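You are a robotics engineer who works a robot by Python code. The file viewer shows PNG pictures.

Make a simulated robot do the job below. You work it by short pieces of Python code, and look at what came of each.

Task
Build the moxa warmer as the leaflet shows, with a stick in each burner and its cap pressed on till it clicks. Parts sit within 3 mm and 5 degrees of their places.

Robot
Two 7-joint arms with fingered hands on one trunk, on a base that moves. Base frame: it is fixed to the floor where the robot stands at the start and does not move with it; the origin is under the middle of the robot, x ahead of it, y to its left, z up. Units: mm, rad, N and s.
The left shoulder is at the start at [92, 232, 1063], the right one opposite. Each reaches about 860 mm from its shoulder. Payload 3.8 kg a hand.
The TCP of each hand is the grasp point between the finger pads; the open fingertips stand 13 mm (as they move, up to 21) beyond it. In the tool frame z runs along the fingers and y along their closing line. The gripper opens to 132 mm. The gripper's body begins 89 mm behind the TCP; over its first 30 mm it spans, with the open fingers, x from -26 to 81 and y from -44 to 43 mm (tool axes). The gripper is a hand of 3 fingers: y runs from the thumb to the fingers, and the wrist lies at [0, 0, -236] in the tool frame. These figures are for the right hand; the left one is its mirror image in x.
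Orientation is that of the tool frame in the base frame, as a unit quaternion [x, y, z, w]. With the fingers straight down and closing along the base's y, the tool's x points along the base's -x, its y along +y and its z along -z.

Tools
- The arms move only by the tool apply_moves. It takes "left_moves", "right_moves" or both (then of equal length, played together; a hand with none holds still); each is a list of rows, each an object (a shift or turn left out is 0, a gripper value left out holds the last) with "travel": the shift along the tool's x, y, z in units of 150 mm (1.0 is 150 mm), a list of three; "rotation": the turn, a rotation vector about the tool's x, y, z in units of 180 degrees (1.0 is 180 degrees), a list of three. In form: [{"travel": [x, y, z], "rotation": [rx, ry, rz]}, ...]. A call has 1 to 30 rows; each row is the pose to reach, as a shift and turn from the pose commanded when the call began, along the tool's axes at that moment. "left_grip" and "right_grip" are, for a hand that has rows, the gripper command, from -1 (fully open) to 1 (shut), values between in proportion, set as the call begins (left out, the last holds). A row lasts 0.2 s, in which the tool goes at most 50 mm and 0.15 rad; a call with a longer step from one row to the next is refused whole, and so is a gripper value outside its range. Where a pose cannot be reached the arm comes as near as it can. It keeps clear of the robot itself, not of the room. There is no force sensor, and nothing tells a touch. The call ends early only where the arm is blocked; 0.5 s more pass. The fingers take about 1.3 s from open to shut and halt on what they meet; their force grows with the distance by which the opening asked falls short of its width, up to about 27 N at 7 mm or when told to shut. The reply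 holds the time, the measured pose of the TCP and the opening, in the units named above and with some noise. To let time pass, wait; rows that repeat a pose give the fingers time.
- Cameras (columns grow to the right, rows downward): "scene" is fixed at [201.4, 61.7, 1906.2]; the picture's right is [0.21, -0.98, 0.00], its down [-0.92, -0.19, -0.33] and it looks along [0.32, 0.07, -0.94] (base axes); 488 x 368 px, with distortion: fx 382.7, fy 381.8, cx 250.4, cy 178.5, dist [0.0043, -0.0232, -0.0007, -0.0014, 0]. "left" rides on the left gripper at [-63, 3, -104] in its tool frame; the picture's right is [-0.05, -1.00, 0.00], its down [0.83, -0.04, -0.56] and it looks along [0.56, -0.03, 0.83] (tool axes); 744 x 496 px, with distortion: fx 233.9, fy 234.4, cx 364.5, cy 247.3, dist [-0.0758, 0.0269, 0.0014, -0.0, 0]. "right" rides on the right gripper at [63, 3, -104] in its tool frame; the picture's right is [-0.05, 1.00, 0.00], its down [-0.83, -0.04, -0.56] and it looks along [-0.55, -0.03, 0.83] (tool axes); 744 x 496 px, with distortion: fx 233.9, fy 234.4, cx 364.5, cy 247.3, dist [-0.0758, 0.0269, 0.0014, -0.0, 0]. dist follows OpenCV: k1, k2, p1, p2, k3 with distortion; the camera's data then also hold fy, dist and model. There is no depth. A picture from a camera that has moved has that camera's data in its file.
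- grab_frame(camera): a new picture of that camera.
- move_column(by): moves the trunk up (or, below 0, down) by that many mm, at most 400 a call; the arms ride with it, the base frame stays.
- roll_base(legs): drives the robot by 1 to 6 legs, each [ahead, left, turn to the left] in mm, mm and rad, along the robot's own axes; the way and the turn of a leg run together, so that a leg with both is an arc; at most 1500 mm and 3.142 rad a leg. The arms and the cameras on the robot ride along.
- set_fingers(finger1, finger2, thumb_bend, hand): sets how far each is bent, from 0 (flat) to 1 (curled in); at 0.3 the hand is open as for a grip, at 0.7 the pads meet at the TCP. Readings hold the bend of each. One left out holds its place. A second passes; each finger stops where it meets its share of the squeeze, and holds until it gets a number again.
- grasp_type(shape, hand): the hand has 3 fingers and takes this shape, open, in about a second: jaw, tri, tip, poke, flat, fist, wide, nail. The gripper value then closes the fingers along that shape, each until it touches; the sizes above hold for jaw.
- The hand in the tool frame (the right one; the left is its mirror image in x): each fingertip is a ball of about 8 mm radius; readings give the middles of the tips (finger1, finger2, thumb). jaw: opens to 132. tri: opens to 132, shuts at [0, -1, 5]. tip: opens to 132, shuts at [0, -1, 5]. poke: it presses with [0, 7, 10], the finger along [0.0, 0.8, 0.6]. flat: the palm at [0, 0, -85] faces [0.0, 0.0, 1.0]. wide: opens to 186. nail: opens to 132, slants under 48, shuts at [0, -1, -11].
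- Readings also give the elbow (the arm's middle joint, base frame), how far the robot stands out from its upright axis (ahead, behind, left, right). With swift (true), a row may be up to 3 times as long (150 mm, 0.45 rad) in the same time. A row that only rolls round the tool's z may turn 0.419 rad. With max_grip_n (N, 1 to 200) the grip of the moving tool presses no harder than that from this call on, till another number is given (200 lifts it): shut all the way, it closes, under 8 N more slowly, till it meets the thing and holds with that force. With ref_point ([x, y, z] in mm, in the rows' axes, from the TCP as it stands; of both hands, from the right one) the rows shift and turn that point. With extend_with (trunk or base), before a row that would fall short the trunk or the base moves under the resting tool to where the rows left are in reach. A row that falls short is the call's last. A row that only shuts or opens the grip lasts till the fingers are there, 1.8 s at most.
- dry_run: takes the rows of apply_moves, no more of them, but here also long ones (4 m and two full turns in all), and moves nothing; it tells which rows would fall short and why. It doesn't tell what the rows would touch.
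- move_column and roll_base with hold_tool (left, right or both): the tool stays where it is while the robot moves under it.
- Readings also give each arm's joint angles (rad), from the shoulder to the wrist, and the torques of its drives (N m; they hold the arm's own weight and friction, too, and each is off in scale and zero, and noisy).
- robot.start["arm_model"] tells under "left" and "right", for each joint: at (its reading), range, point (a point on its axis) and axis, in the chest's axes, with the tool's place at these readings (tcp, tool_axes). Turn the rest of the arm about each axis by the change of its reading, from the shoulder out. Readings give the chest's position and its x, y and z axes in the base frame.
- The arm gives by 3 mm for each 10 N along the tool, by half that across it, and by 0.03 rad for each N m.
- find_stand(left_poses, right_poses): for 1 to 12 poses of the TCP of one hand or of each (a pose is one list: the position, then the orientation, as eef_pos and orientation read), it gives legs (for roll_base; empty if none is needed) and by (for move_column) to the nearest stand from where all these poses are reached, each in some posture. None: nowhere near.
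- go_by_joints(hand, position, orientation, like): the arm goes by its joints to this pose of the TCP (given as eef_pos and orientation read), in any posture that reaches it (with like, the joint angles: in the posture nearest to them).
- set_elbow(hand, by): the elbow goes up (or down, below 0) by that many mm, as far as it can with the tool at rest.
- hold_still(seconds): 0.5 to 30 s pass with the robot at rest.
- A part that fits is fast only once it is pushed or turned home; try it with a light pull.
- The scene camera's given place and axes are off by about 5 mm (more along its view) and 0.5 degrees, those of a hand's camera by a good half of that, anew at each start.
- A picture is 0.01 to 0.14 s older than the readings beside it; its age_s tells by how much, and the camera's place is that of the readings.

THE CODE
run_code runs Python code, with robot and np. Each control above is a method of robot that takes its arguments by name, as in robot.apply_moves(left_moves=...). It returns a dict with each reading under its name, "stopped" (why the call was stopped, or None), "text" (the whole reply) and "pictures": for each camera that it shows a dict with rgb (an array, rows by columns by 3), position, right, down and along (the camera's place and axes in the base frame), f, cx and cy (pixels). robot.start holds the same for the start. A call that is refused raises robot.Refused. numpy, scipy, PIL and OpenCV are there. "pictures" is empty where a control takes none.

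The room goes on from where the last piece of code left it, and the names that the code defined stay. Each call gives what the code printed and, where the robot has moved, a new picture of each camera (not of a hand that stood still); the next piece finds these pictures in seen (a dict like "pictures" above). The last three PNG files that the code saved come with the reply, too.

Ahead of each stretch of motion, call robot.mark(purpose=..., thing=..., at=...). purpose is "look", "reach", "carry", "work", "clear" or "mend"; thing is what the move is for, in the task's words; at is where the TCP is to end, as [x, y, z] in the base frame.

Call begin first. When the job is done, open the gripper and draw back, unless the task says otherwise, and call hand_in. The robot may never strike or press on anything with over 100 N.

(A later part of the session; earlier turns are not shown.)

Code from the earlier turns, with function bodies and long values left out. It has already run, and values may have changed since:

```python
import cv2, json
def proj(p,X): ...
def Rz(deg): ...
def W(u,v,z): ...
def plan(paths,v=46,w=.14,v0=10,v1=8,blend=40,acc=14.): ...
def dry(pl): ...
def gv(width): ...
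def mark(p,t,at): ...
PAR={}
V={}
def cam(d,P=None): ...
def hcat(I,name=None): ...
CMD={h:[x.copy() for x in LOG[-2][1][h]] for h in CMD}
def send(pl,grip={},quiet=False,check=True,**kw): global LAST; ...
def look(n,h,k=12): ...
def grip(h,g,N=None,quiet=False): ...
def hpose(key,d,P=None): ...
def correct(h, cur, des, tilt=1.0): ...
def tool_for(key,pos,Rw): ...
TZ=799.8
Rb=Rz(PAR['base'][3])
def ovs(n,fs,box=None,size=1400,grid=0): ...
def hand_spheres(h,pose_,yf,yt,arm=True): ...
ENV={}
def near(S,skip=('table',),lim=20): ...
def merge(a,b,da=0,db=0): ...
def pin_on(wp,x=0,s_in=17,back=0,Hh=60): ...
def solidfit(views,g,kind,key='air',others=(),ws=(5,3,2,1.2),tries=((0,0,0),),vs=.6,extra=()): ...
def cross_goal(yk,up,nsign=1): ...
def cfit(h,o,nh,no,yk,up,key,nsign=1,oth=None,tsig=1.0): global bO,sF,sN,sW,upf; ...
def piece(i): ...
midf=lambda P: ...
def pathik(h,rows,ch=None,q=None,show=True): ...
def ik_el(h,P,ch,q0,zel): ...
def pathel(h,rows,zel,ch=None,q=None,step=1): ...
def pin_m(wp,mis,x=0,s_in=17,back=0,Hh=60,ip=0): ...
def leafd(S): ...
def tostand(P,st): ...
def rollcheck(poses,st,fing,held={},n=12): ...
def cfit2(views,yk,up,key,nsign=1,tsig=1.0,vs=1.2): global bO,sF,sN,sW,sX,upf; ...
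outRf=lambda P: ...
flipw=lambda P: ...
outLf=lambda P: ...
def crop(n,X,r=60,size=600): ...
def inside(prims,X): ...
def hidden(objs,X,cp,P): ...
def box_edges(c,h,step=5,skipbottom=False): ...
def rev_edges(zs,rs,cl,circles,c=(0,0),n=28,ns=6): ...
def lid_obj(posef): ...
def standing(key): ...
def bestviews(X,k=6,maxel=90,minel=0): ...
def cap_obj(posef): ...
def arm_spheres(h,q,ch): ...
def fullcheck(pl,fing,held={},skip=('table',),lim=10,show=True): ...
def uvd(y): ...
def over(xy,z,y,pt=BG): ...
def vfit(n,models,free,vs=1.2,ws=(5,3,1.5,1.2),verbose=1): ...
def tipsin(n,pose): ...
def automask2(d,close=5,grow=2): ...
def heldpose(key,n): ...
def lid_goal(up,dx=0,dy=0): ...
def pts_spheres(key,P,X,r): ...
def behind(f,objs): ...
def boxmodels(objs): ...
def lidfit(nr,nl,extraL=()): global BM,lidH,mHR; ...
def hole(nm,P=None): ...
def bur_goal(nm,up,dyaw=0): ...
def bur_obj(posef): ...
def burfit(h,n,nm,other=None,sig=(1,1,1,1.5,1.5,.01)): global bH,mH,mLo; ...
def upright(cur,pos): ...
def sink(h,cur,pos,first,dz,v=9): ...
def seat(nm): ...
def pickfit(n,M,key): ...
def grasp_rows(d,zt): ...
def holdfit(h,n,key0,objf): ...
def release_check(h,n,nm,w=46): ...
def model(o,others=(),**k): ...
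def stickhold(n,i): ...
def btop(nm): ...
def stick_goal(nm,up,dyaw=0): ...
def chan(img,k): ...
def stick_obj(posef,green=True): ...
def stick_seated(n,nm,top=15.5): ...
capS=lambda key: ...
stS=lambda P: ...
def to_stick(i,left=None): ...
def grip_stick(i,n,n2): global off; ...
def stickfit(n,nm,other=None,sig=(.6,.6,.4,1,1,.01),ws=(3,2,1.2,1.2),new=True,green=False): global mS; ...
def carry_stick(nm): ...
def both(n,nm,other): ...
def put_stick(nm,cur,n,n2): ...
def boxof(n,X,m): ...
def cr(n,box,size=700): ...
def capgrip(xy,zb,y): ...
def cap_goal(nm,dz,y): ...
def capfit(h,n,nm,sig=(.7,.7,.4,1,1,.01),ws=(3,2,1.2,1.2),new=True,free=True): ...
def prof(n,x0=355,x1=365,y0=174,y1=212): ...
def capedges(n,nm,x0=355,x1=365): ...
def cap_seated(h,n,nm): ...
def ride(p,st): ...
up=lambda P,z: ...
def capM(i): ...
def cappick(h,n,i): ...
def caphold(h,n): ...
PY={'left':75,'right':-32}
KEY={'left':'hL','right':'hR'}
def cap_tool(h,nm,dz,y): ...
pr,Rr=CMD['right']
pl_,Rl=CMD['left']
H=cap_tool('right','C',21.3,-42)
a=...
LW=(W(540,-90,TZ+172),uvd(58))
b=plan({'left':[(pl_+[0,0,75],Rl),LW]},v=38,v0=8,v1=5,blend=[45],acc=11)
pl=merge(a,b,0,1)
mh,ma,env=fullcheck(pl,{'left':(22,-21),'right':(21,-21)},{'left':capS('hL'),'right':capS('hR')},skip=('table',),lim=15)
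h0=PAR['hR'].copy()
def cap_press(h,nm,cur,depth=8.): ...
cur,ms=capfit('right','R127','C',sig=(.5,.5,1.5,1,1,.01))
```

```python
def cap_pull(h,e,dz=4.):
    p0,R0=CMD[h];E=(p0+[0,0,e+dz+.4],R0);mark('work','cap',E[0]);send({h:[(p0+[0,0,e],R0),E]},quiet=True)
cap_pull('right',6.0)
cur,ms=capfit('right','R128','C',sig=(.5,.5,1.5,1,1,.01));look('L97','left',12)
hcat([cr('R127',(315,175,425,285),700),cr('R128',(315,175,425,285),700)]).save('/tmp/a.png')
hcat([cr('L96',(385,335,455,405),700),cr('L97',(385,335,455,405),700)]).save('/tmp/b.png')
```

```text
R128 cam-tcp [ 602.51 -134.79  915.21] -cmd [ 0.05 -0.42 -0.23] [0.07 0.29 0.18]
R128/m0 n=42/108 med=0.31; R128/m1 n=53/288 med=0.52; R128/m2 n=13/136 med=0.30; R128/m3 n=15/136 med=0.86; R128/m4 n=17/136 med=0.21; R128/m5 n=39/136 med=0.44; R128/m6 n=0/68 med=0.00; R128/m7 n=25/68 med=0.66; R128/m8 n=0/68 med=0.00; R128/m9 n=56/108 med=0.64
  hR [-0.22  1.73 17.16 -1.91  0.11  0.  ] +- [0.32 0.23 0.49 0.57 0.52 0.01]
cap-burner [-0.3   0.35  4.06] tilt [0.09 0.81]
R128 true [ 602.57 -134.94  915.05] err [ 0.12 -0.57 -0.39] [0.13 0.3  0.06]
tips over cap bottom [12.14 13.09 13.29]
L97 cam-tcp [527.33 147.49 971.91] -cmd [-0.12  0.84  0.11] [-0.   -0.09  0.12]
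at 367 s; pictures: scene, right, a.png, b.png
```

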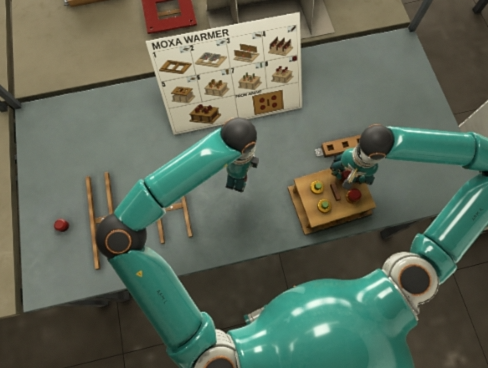

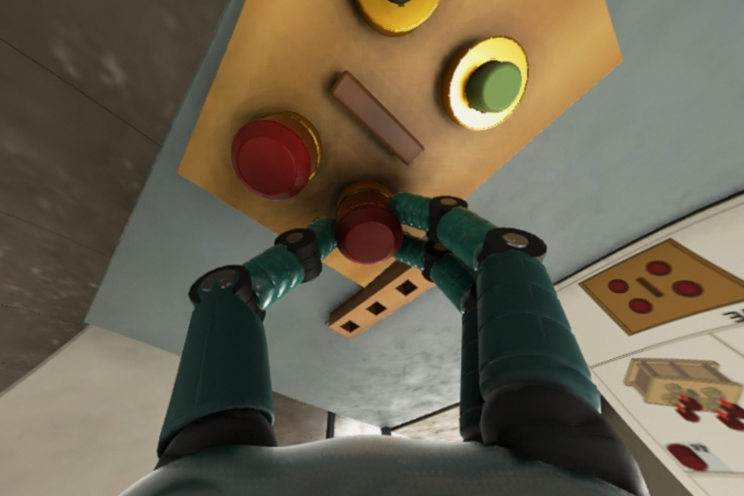

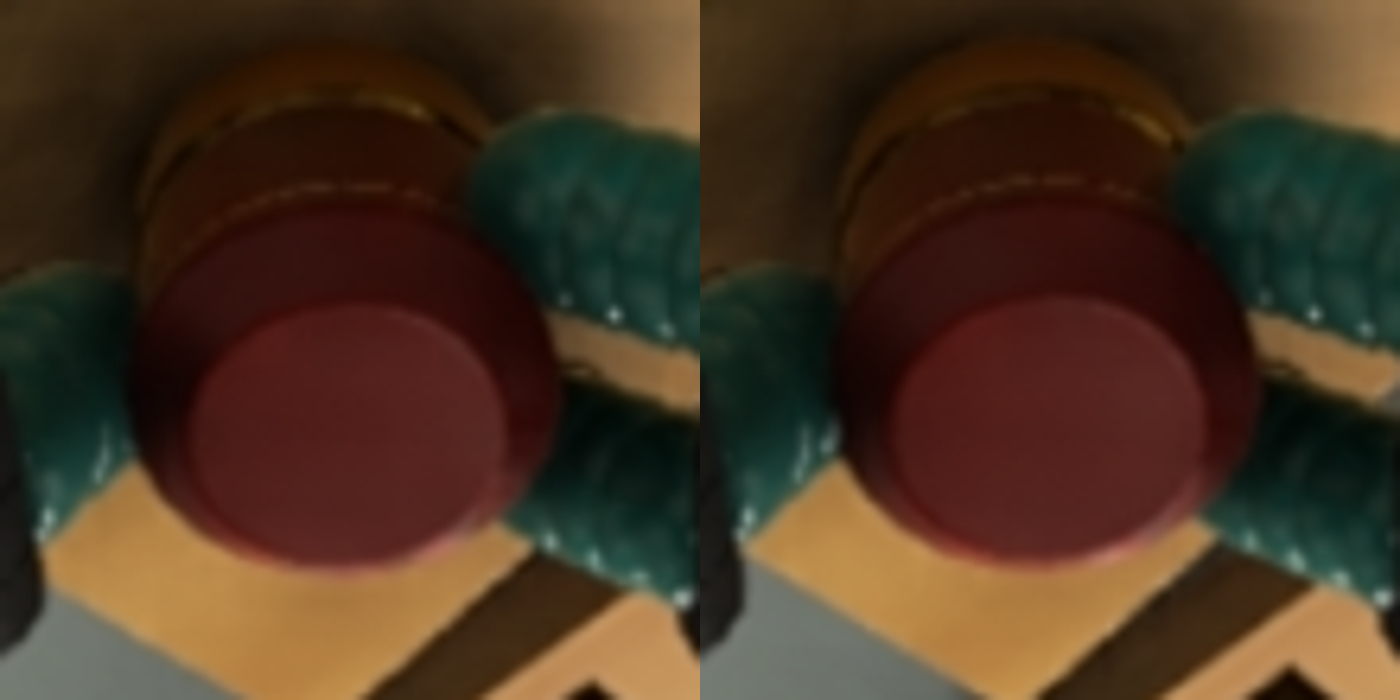

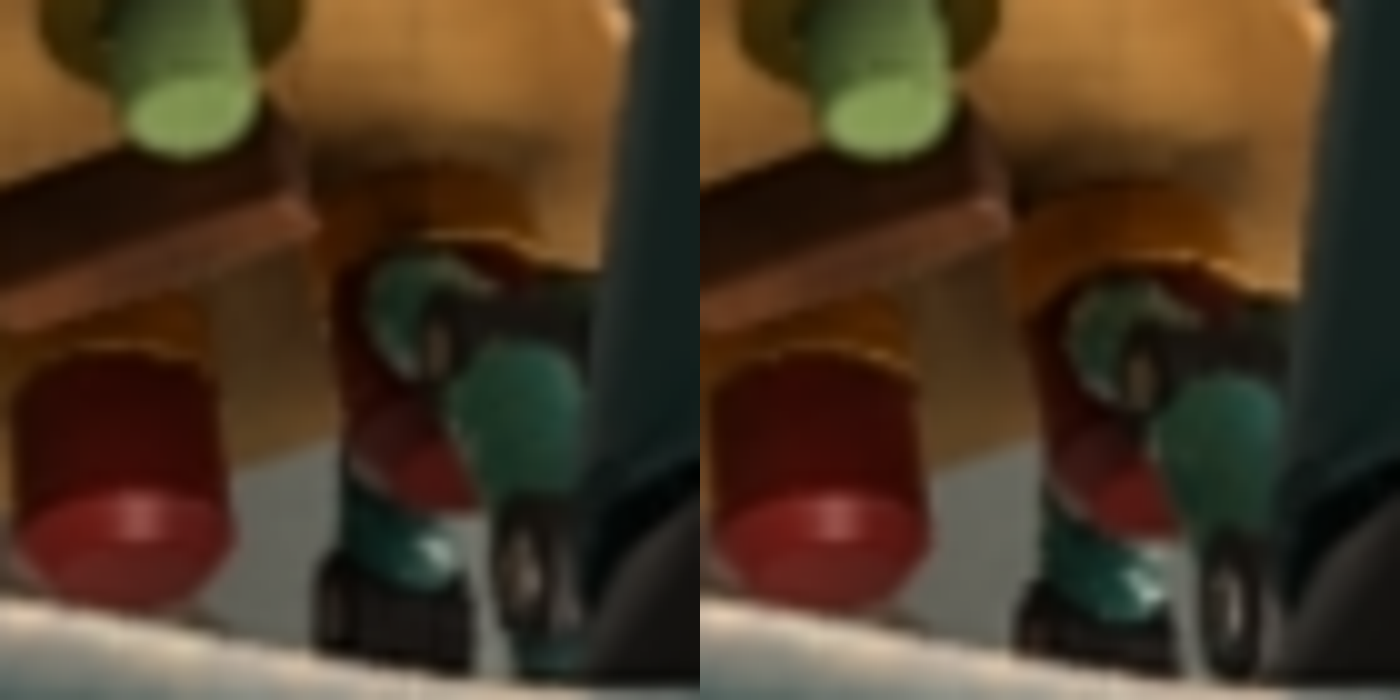

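```python
def cap_release(h,dz=5.2):
    p0,R0=CMD[h];E=(p0-[0,0,dz],R0);mark('work','cap',E[0]);send({h:[E]},quiet=True)
    mark('clear','cap',E[0]+[0,0,55]);grip(h,gv(45),quiet=True)
cap_release('right');ms=cap_seated('right','R129','C')
look('L98','left',10)
hcat([cr('L96',(385,335,455,405),600),cr('L98',(385,335,455,405),600)]).save('/tmp/b.png')
pr,Rr=CMD['right'];pl_,Rl=CMD['left']
RW=(W(560,-590,TZ+190),Rr)
a=plan({'right':[(pr+[0,0,62],Rr),RW]},v=38,v0=8,v1=6,blend=[28],acc=11)
H=cap_tool('left','A',21.3,39)
b=plan({'left':[up(H,32),H]},v=32,v0=8,v1=4,blend=[22],acc=10)
pl=merge(a,b,0,3)
mh,ma,env=fullcheck(pl,{'left':(22,-21),'right':(30,-32)},{'left':capS('hL')},skip=('table',),lim=12);r=dry(pl)
```

```text
R129 cam-tcp [ 602.48 -135.    909.63] -cmd [ 0.02 -0.63 -0.61] [0.15 0.25 0.14]
cap on burner [-0.42  0.26  0.34] [-0.45 -0.11 -0.  ]
L98 cam-tcp [527.33 147.49 971.81] -cmd [-0.11  0.84  0.01] [-0.   -0.1   0.11]
13 rows; hands 184.2 12 arms 186.8 12 margins {'left': 0.36, 'right': 0.1} elbow z {'left': 1153, 'right': 1112} {'r:tC': (5.5, 0), 'r:tD': (11.5, 0), 'lheld:tA': (-1.6, 12)}
13 rows: every row is in reach
left fingertips at the last pose, as now bent (base frame): [[552.0, -42.0, 929.0], [542.0, -64.0, 929.0], [582.0, -70.0, 929.0]]
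right fingertips at the last pose, as now bent (base frame): [[754.0, -266.0, 986.0], [777.0, -273.0, 986.0], [748.0, -329.0, 985.0]]
at 369 s; pictures: scene, right, b.png
```

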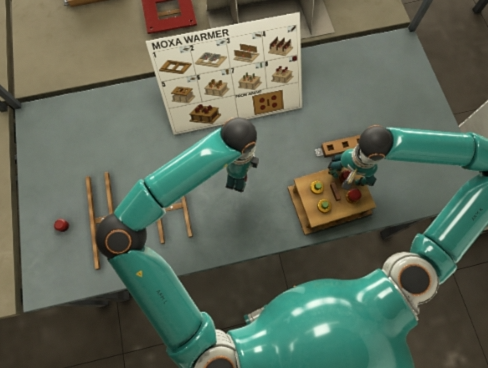

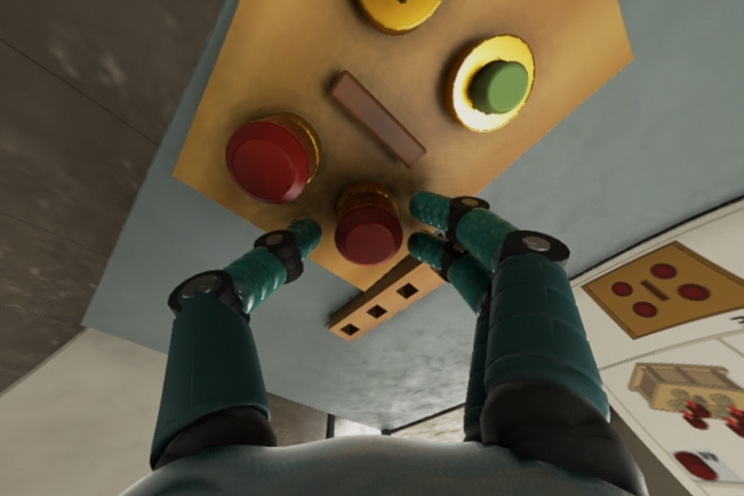

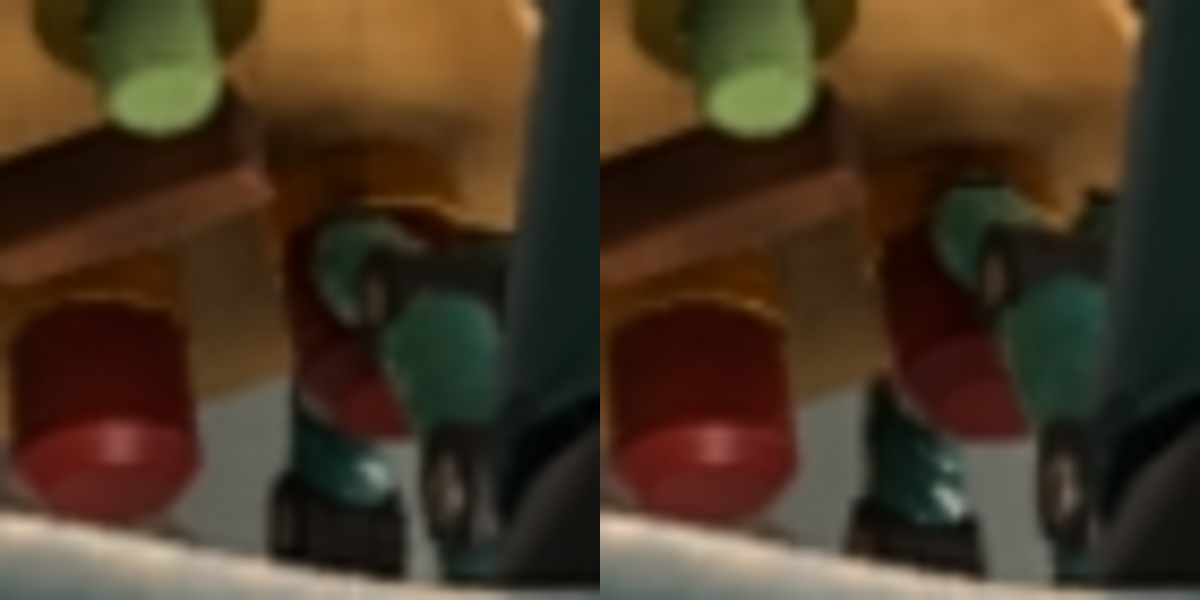

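```python
RW=(W(600,-560,TZ+175),Rr)
a=plan({'right':[(pr+[0,0,55],Rr),RW]},v=38,v0=8,v1=6,blend=[25],acc=11)
pl=merge(a,b,0,2)
mh,ma,env=fullcheck(pl,{'left':(22,-21),'right':(30,-32)},{'left':capS('hL')},skip=('table',),lim=12);assert mh>60 and ma>60 and all(v[0]>4 or k=='lheld:tA' for k,v in env.items())
mark('carry','cap',H[0]);send(pl,quiet=True)
h0=PAR['hL'].copy();cur,ms=capfit('left','L99','A')
hcat([ovs('L99',ms,size=900),ovs('L99',ms,box=boxof('L99',btop('A')+[0,0,22],55),size=900)]).save('/tmp/a.png')
```

```text
12 rows; hands 165.0 11 arms 169.9 11 margins {'left': 0.36, 'right': 0.2} elbow z {'left': 1153, 'right': 1121} {'r:tC': (5.5, 0), 'r:tD': (11.3, 0), 'lheld:tA': (-1.6, 11)}
L99 cam-tcp [565.69 -61.27 934.28] -cmd [0.12 0.27 0.63] [-0.06  0.09  0.21]
L99/m0 n=48/108 med=0.49; L99/m1 n=34/288 med=0.33; L99/m2 n=10/136 med=0.32; L99/m3 n=6/136 med=0.69; L99/m4 n=22/136 med=0.40; L99/m5 n=26/136 med=0.38; L99/m6 n=7/68 med=0.28; L99/m7 n=0/68 med=0.00; L99/m8 n=54/108 med=0.20; L99/m9 n=5/108 med=0.19
  hL [-0.53  2.5  18.37 -0.32 -1.48 -0.  ] +- [0.25 0.26 0.34 0.63 0.64 0.01]
cap-burner [ 0.38 -0.53 22.87] tilt [0.3 0.3]
L99 true [565.8  -62.01 935.06] err [ 0.23 -0.47  1.42] [-0.07  0.03  0.18]
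tips over cap bottom [14.33 13.48 14.08]
at 372 s; pictures: scene, right, left, a.png
```

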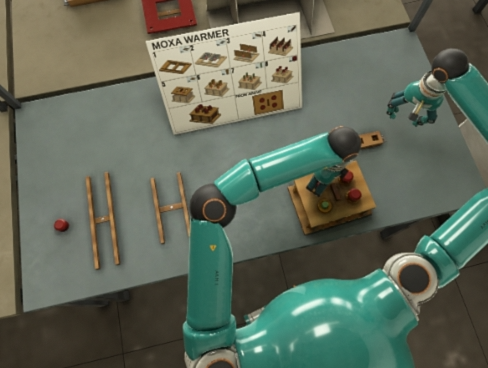

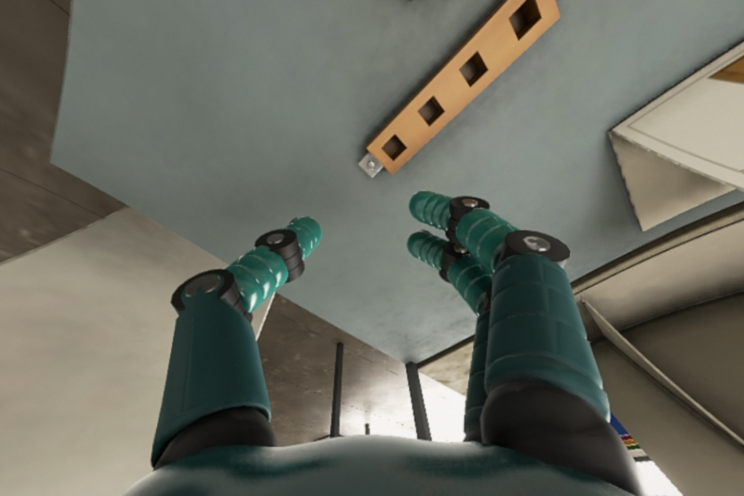

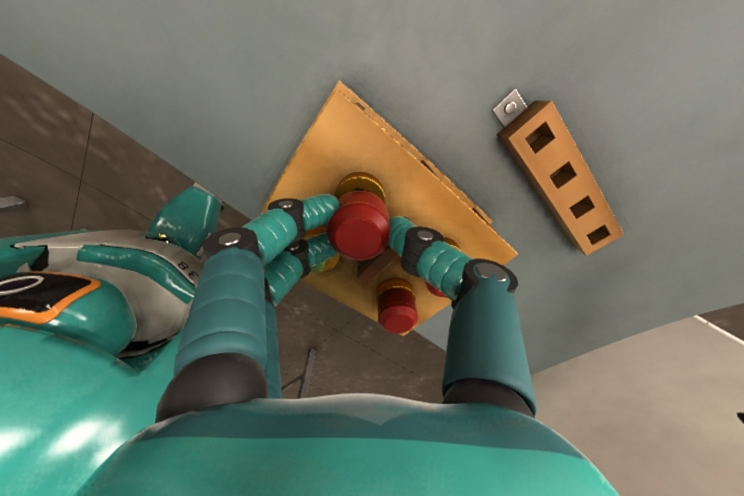

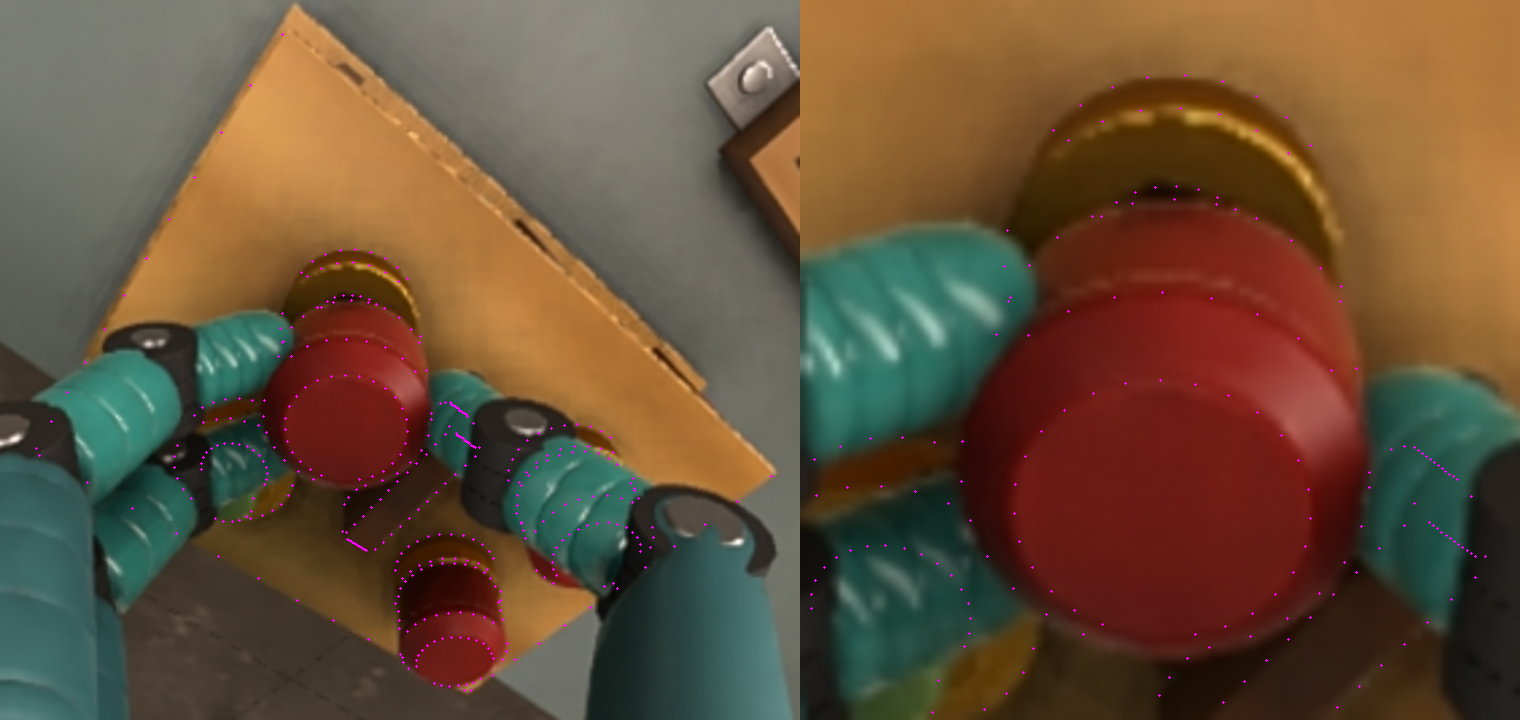

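```python
PAR['hL']=PAR['hL']*.65+h0*.35;cur=hpose('hL',V['L99']);cur=(cur[0]-[0,0,.4],cur[1]);print((cur[0]-btop('A'))@Rb)
C0=cap_press('left','A',cur)
cur,ms=capfit('left','L100','A',sig=(.5,.5,1.5,1,1,.01));capedges('L100','A')
hcat([ovs('L100',ms,size=800),ovs('L100',ms,box=boxof('L100',btop('A')+[0,0,12],55),size=900)]).save('/tmp/a.png')
```

```text
[ 0.23 -0.54 22.42]
shift [-0.49  0.27 -5.42]
L100 cam-tcp [564.57 -61.07 911.81] -cmd [-0.52  0.2   8.59] [ 0.04 -0.01  0.26]
L100/m0 n=44/108 med=0.42; L100/m1 n=59/288 med=0.37; L100/m2 n=16/136 med=0.45; L100/m3 n=2/136 med=0.65; L100/m4 n=24/136 med=0.46; L100/m5 n=18/136 med=0.24; L100/m6 n=16/68 med=0.79; L100/m7 n=0/68 med=0.00; L100/m8 n=57/108 med=0.39; L100/m9 n=16/108 med=0.26
  hL [-0.54  2.36 16.98 -0.1  -1.72 -0.  ] +- [0.29 0.26 0.57 0.63 0.63 0.01]
cap-burner [0.23 0.4  0.26] tilt [-0.35  0.15]
L100 true [565.02 -61.31 911.06] err [-0.07 -0.03  7.84] [ 0.04 -0.05  0.28]
tips over cap bottom [13.   12.22 12.6 ]
L100 burner foot 182.55 rim 189.75 cap shoulder 202.25 | shoulder-rim 12.50 | if burner stayed: foot 183.41 rim 190.02
at 374 s; pictures: scene, left, a.png
```

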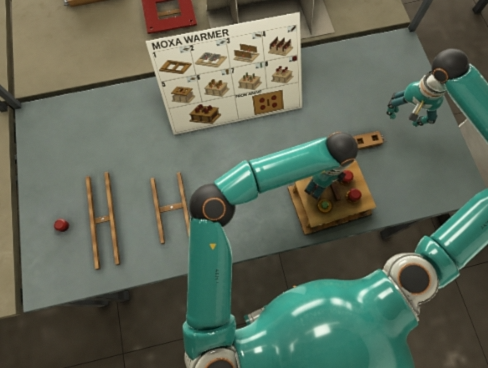

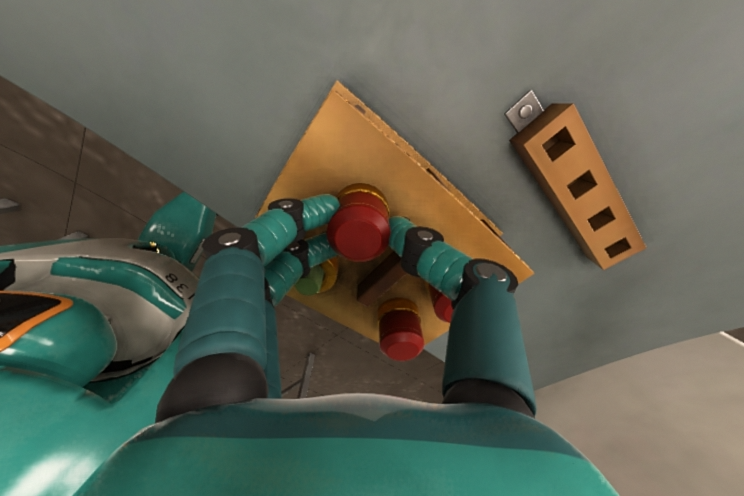

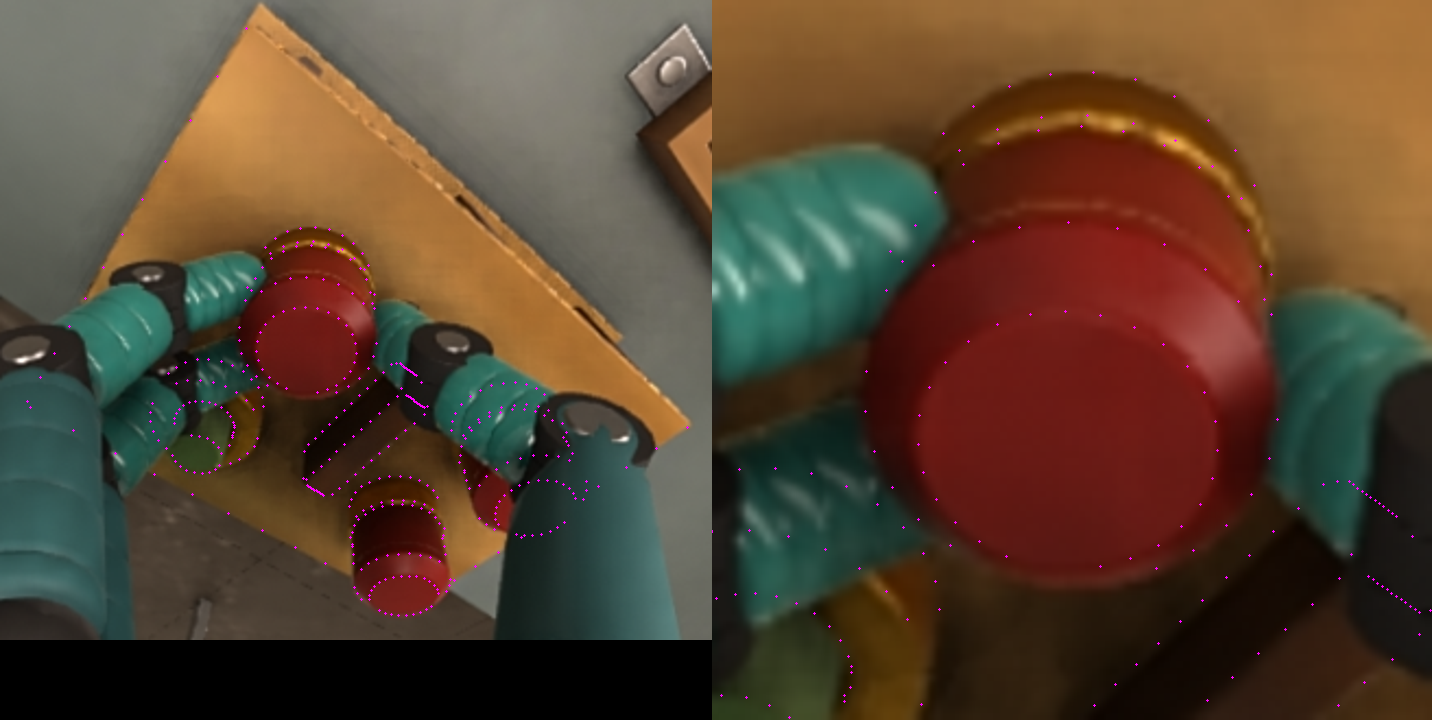

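```python
cap_pull('left',7.6)
cur,ms=capfit('left','L101','A',sig=(.5,.5,1.5,1,1,.01));capedges('L100','A');capedges('L101','A')
for n in['L100','L101']:print(n,np.round(prof(n)[:,1]).astype(int))
hcat([cr('L100',(310,172,410,272),700),cr('L101',(310,172,410,272),700)]).save('/tmp/a.png')
```

```text
L101 cam-tcp [564.87 -60.19 915.74] -cmd [-0.22  1.09  0.52] [0.12 0.22 0.18]
L101/m0 n=44/108 med=0.27; L101/m1 n=45/288 med=0.31; L101/m2 n=16/136 med=0.31; L101/m3 n=2/136 med=0.85; L101/m4 n=25/136 med=0.34; L101/m5 n=19/136 med=0.23; L101/m6 n=15/68 med=0.51; L101/m7 n=0/68 med=0.00; L101/m8 n=57/108 med=0.32; L101/m9 n=14/108 med=0.17
  hL [-0.78  2.28 17.03  0.09 -1.82  0.  ] +- [0.3  0.25 0.51 0.53 0.62 0.01]
cap-burner [1.08 1.19 4.76] tilt [-0.4   0.02]
L101 true [565.27 -60.41 915.6 ] err [0.18 0.86 0.38] [0.09 0.17 0.14]
tips over cap bottom [13.05 12.35 12.6 ]
L100 burner foot 182.55 rim 189.75 cap shoulder 202.25 | shoulder-rim 12.50 | if burner stayed: foot 183.41 rim 190.02
L101 burner foot 182.45 rim 189.40 cap shoulder 201.05 | shoulder-rim 11.65 | if burner stayed: foot 182.60 rim 188.95
L100 [109 107 105 101  98  97  95  93  88  53  41  43  46  47  55  93 107  69  32  27  28  29  30  30  31  31  30  30  38  51  32  24  26  31  32  32  32  32]
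L101 [107 105 102  98  93  92  91  87  78  50  46  50  52  54  69 102  97  51  31  31  32  32  32  32  32  32  31  41  48  31  24  24  29  30  30  30  30  31]
at 375 s; pictures: scene, left, a.png
```

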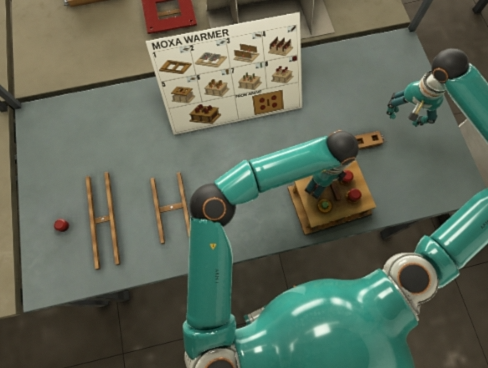

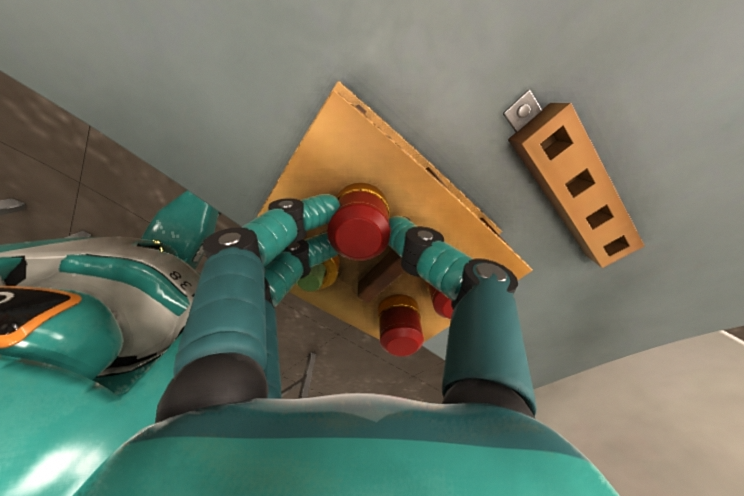

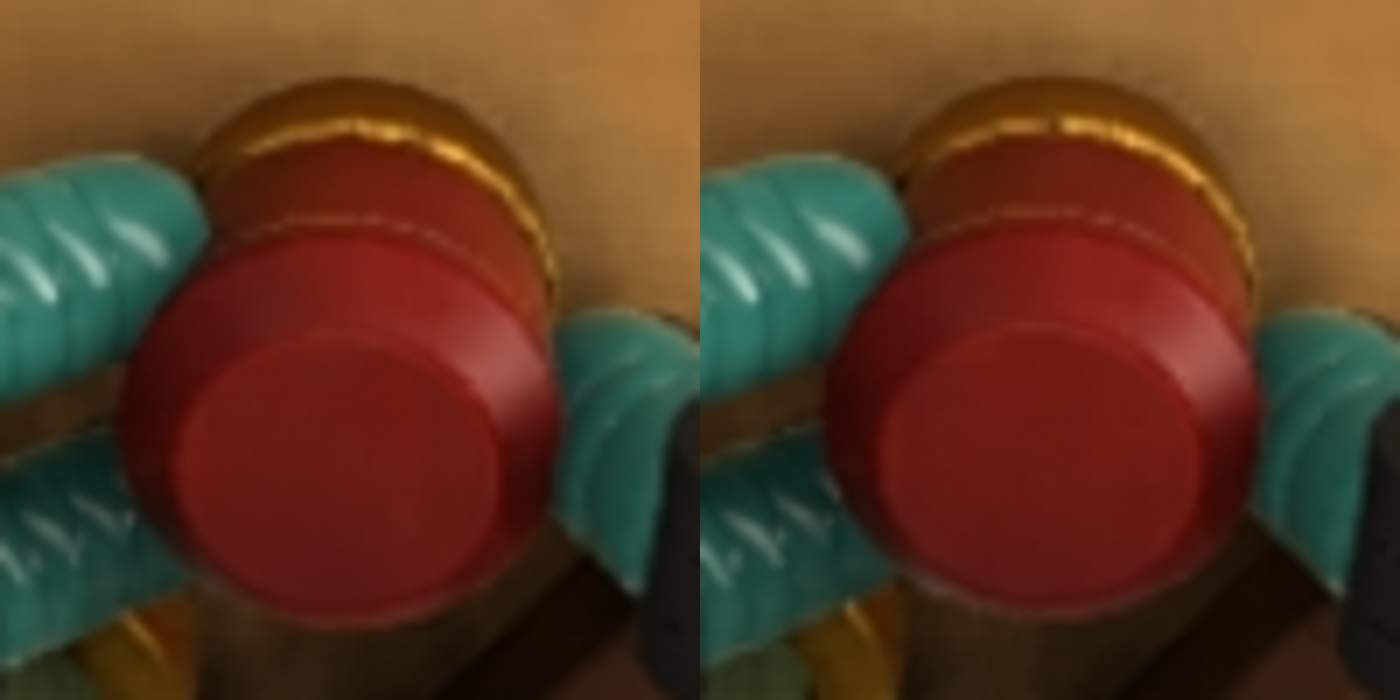

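```python
from scipy.ndimage import map_coordinates
def ringshift(n0,n1,nm,pose0,pose1):
    # sample the burner head's side in view n0, and at the matching places of n1 under each case
    c0,c1=cam(V[n0],PAR),cam(V[n1],PAR);d=c0['position']-btop(nm);a0=np.arctan2(d[1],d[0])
    A=a0+np.radians(np.arange(-80,81,2.));out={}
    prof_=[(17.7,z) for z in np.arange(-12,0,.6)]+[(r,0) for r in np.arange(17.7,16.5,-.3)]
    X=np.array([[btop(nm)+[r*np.cos(a),r*np.sin(a),z] for r,z in [(r,-12.1) for r in np.arange(20,17.7,-.4)]+prof_] for a in A]).reshape(-1,3)
    def smp(n,c,X):
        u=proj(c,X);return np.stack([map_coordinates(V[n]['rgb'][...,k].astype(float),[u[:,1],u[:,0]],order=3) for k in range(3)],1),V[n]['mask'][u[:,1].round().astype(int),u[:,0].round().astype(int)]==0
    I0,ok0=smp(n0,c0,X);D=pose1[1]@pose0[1].T;Xm=(X-pose0[0])@D.T+pose1[0]
    for f in(-.5,0,.25,.5,.75,1,1.25,1.5):
        I1,ok=smp(n1,c1,X+(Xm-X)*f);ok&=ok0;out[f]=round(float(np.abs(I1[ok]*I0[ok].mean()/I1[ok].mean()-I0[ok]).mean()),2)
    print('misfit by share of the cap\'s motion that the burner made:',out)
pose1=cur
sv=PAR['hL'].copy();pose0,_=capfit('left','L100','A',sig=(.5,.5,1.5,1,1,.01),new=False);PAR['hL']=sv
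ringshift('L100','L101','A',pose0,pose1)
```

```text
L100/m0 n=44/108 med=0.38; L100/m1 n=59/288 med=0.37; L100/m2 n=16/136 med=0.45; L100/m3 n=2/136 med=0.65; L100/m4 n=24/136 med=0.46; L100/m5 n=18/136 med=0.24; L100/m6 n=16/68 med=0.79; L100/m7 n=0/68 med=0.00; L100/m8 n=57/108 med=0.39; L100/m9 n=16/108 med=0.26
  hL [-0.8   2.23 16.37  0.02 -2.05  0.  ] +- [0.29 0.23 0.56 0.62 0.59 0.01]
cap-burner [0.52 0.44 0.87] tilt [-0.6  0.4]
L100 true [565.02 -61.31 911.06] err [-0.07 -0.03  7.84] [ 0.04 -0.05  0.28]
tips over cap bottom [12.49 11.73 11.86]
misfit by share of the cap's motion that the burner made: {-0.5: 8.95, 0: 6.66, 0.25: 5.76, 0.5: 5.35, 0.75: 5.7, 1: 6.69, 1.25: 8.06, 1.5: 9.62}
at 375 s; pictures: none, as the robot has not moved
```

```python
from scipy.optimize import minimize
def ringz(n0,n1,nm,zs=(-1.5,0,1.5,3,4.5,6,7.5)):
    c0,c1=cam(V[n0],PAR),cam(V[n1],PAR);d=c0['position']-btop(nm);a0=np.arctan2(d[1],d[0]);A=a0+np.radians(np.arange(-88,89,2.))
    pr_=[(r,-12.1) for r in np.arange(19.6,17.7,-.4)]+[(17.7,z) for z in np.arange(-12,-6,1.)]
    X=np.array([[btop(nm)+[r*np.cos(a),r*np.sin(a),z] for r,z in pr_] for a in A]).reshape(-1,3)
    def smp(n,c,X):
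        u=proj(c,X);f=cv2.GaussianBlur(V[n]['rgb'].astype(np.float32),(0,0),.5);I=np.stack([map_coordinates(f[150:280,290:440,k],[u[:,1]-150,u[:,0]-290],order=3) for k in range(3)],1)
        return I[:,2]/I[:,0]*100,V[n]['mask'][u[:,1].round().astype(int),u[:,0].round().astype(int)]==0
    I0,ok=smp(n0,c0,X);out={}
    for z in zs:
        r=minimize(lambda x:np.abs(smp(n1,c1,X+[x[0],x[1],z])[0]-I0)[ok].mean(),[.1,.1],method='Nelder-Mead',options=dict(xatol=.02,fatol=.002,initial_simplex=[[0,0],[1,0],[0,1]]));out[z]=(round(float(r.fun),2),np.round(r.x,1).tolist())
    print(out)
ringz('L100','L101','A');ringz('L91','L92','D')
```

```text
{-1.5: (1.6, [-0.4, -0.6]), 0: (1.44, [-0.3, -0.2]), 1.5: (1.35, [-0.0, 0.2]), 3: (1.33, [0.1, 0.6]), 4.5: (1.43, [0.3, 1.0]), 6: (1.61, [0.4, 1.5]), 7.5: (1.84, [0.6, 1.9])}
{-1.5: (3.71, [0.8, -1.1]), 0: (3.38, [0.9, -0.6]), 1.5: (3.03, [0.9, -0.2]), 3: (2.72, [0.8, 0.3]), 4.5: (2.49, [0.8, 0.8]), 6: (2.37, [0.8, 1.3]), 7.5: (2.39, [0.8, 1.8])}
at 375 s; pictures: none, as the robot has not moved
```

```python
p0,R0=CMD['left'];E=(p0+[0,0,7]+Rb@[-.6,-.7,0],R0);mark('work','cap',E[0]);send({'left':[E]},quiet=True)
cur,ms=capfit('left','L102','A',sig=(.5,.5,1.,1,1,.01));capedges('L102','A')
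hcat([cr('L100',(310,172,410,272),700),ovs('L102',ms,box=(310,172,410,272),size=700)]).save('/tmp/a.png')
```

```text
L102 cam-tcp [565.01 -61.01 922.29] -cmd [0.11 1.17 0.06] [0.19 0.26 0.3 ]
L102/m0 n=49/108 med=0.35; L102/m1 n=42/288 med=0.39; L102/m2 n=9/136 med=0.23; L102/m3 n=1/136 med=0.38; L102/m4 n=23/136 med=0.32; L102/m5 n=11/136 med=0.43; L102/m6 n=13/68 med=0.65; L102/m7 n=0/68 med=0.00; L102/m8 n=53/108 med=0.32; L102/m9 n=10/108 med=0.17
  hL [-1.07  2.17 16.86 -0.   -1.85  0.  ] +- [0.27 0.22 0.48 0.61 0.56 0.01]
cap-burner [ 0.06  0.44 12.51] tilt [-0.29  0.02]
L102 true [564.54 -61.78 923.17] err [-0.36  0.4   0.95] [0.13 0.23 0.24]
tips over cap bottom [12.9  12.15 12.42]
L102 burner foot 180.35 rim 188.95 cap shoulder 201.00 | shoulder-rim 12.05 | if burner stayed: foot 176.76 rim 182.42
at 375 s; pictures: scene, left, a.png
```

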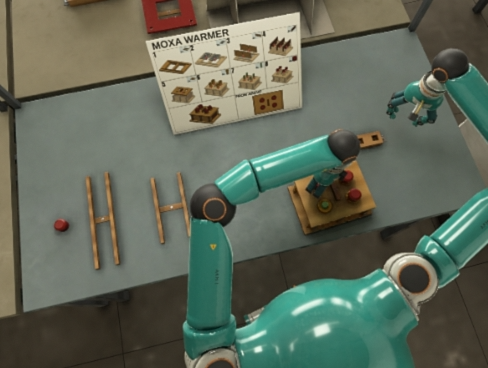

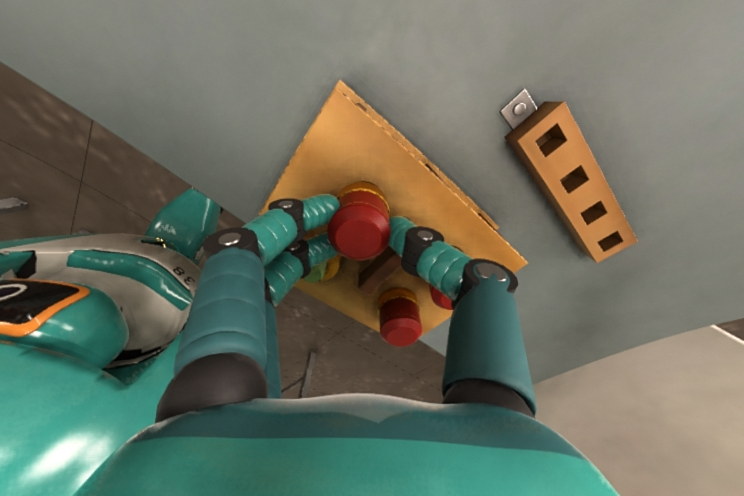

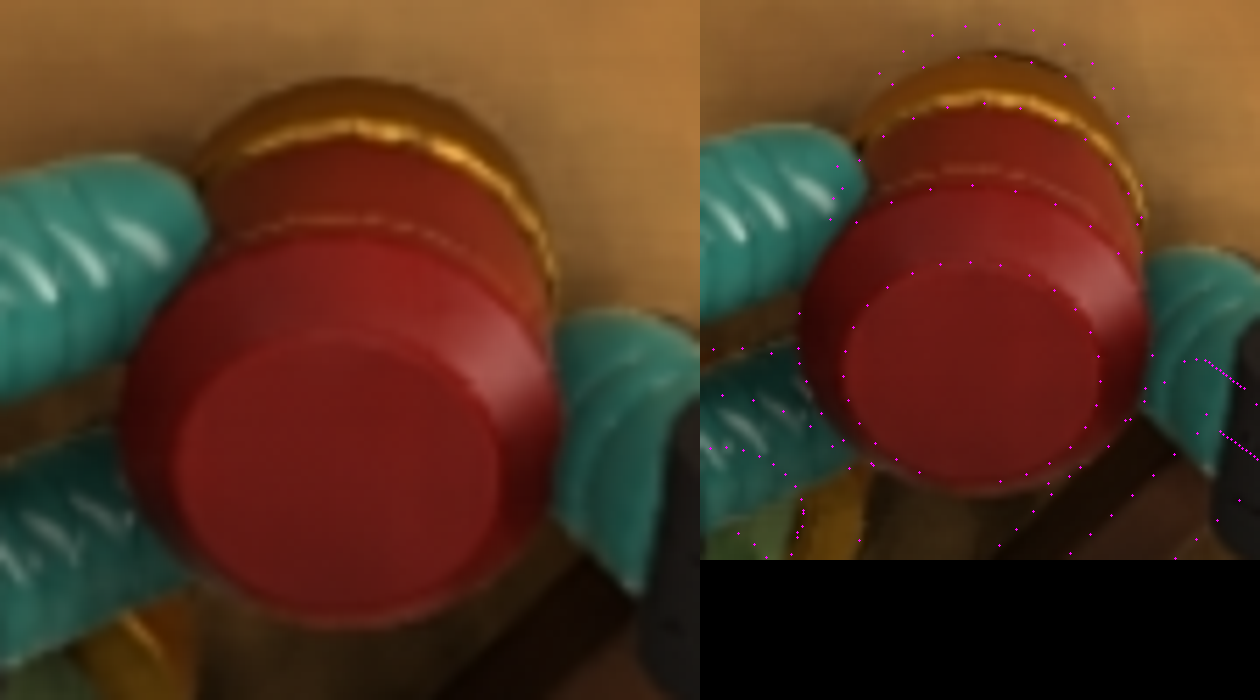

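```python
p0,R0=CMD['left'];E=(p0-[0,0,13.2],R0);mark('work','cap',E[0]);send({'left':[(p0-[0,0,6],R0),(p0-[0,0,11],R0),E]},quiet=True)
mark('clear','cap',E[0]+[0,0,55]);grip('left',gv(45),quiet=True)
ms=cap_seated('left','L103','A');capedges('L103','A')
for y in(39,49,59,69,79):print(y,near(hand_spheres('left',capgrip(PAR['c2'],TZ,y),30,-32),('table','cap2'),30),'B',near(hand_spheres('left',cap_tool('left','B',-1.5,y),30,-32),('table','tB','sB'),25))
GL=capgrip(PAR['c2']+[1,1],TZ,54);pl_,Rl=CMD['left']
pl=plan({'left':[(pl_+[0,0,58],Rl),up(GL,90),up(GL,30)]},v=46,v0=8,v1=6,blend=[30,45],acc=11)
mh,ma,env=fullcheck(pl,{'left':(30,-32),'right':(30,-32)},skip=('table',),lim=20);r=dry(pl)
ovs('L103',ms,size=900).save('/tmp/a.png')
```

```text
L103 cam-tcp [565.97 -61.97 909.41] -cmd [1.07 0.2  0.39] [0.05 0.24 0.31]
cap on burner [0.34 0.43 1.81] [-1.73  0.59  0.  ]
L103 burner foot 183.45 rim 190.80 cap shoulder 203.30 | shoulder-rim 12.50 | if burner stayed: foot 183.65 rim 190.40
39 {} B {'handle': -0.4, 'lid': 13.4, 'tA': 20.4, 'sA': 21.9, 'tD': 24.8, 'midw': 24.8}
49 {} B {'handle': 2.9, 'tA': 13.2, 'lid': 13.4, 'sA': 16.3}
59 {} B {'tA': 5.8, 'handle': 7.2, 'sA': 11.0, 'lid': 13.4}
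69 {} B {'tA': -1.3, 'sA': 6.6, 'handle': 12.1, 'lid': 13.4}
79 {} B {'tA': -7.1, 'sA': 3.6, 'lid': 13.4, 'handle': 17.6}
22 rows; hands 161.7 0 arms 165.3 0 margins {'left': 0.36, 'right': 9.0} elbow z {'left': 1093, 'right': 2000} {'l:tA': (4.4, 0), 'l:tB': (17.0, 0), 'l:sA': (18.5, 0), 'l:sB': (19.9, 0), 'l:cap2': (13.6, 21)}
22 rows: every row is in reach
left fingertips at the last pose, as now bent (base frame): [[300.0, 654.0, 844.0], [295.0, 630.0, 844.0], [359.0, 630.0, 845.0]]
at 377 s; pictures: scene, left, a.png
```

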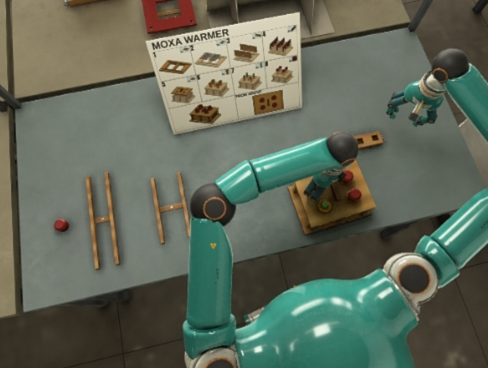

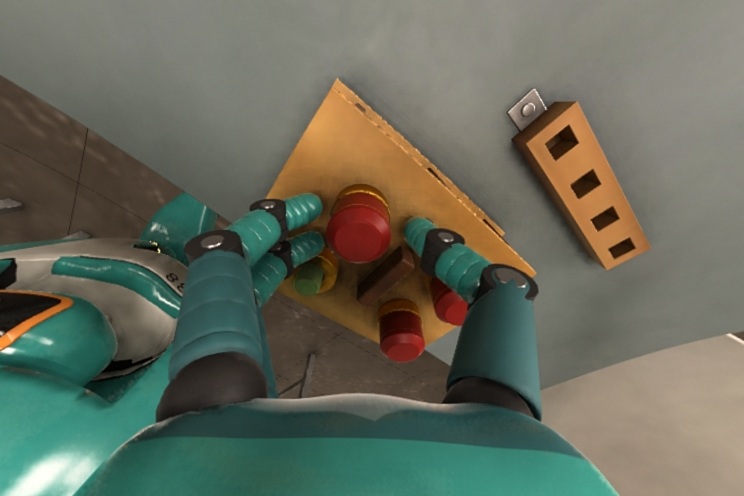

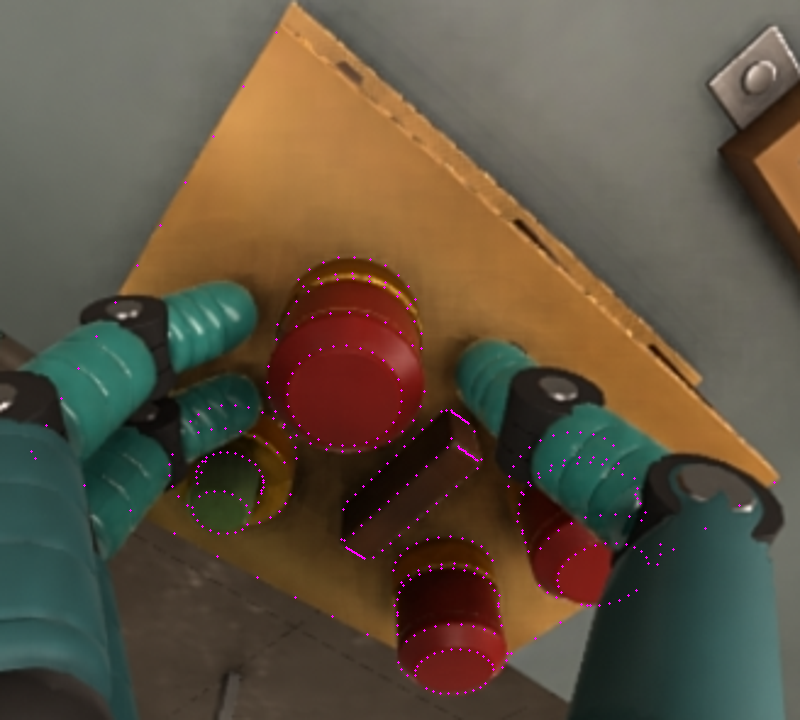

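```python
GL=capgrip(PAR['c2']+[1,1],TZ,57)
pl=plan({'left':[(pl_+[0,0,58],Rl),up(GL,90),up(GL,30)]},v=46,v0=8,v1=6,blend=[30,45],acc=11)
mh,ma,env=fullcheck(pl,{'left':(30,-32),'right':(30,-32)},skip=('table',),lim=20);assert all(v[0]>4 for v in env.values())
mark('reach','cap',GL[0]);send(pl,quiet=True)
eL,ML=cappick('left','L104',2)
ovs('L104',[ML],box=boxof('L104',np.r_[PAR['c2'],TZ+13],70),size=700).save('/tmp/a.png')
```

```text
22 rows; hands 161.7 0 arms 165.3 0 margins {'left': 0.36, 'right': 9.0} elbow z {'left': 1093, 'right': 2000} {'l:tA': (4.4, 0), 'l:tB': (17.0, 0), 'l:sA': (18.5, 0), 'l:sB': (19.9, 0), 'l:cap2': (13.5, 21)}
L104 cam-tcp [328.8  637.   849.62] -cmd [0.59 0.84 0.92] [ 0.01  0.19 -0.08]
L104/cap n=57/108 med=0.28
  c2 [325.42 635.55] +- [0.79 0.81]
cap moved by [0.78 0.03]
L104 true [328.67 636.98 849.52] err [0.46 0.83 0.82] [ 0.    0.19 -0.08]
at 382 s; pictures: scene, left, a.png
```

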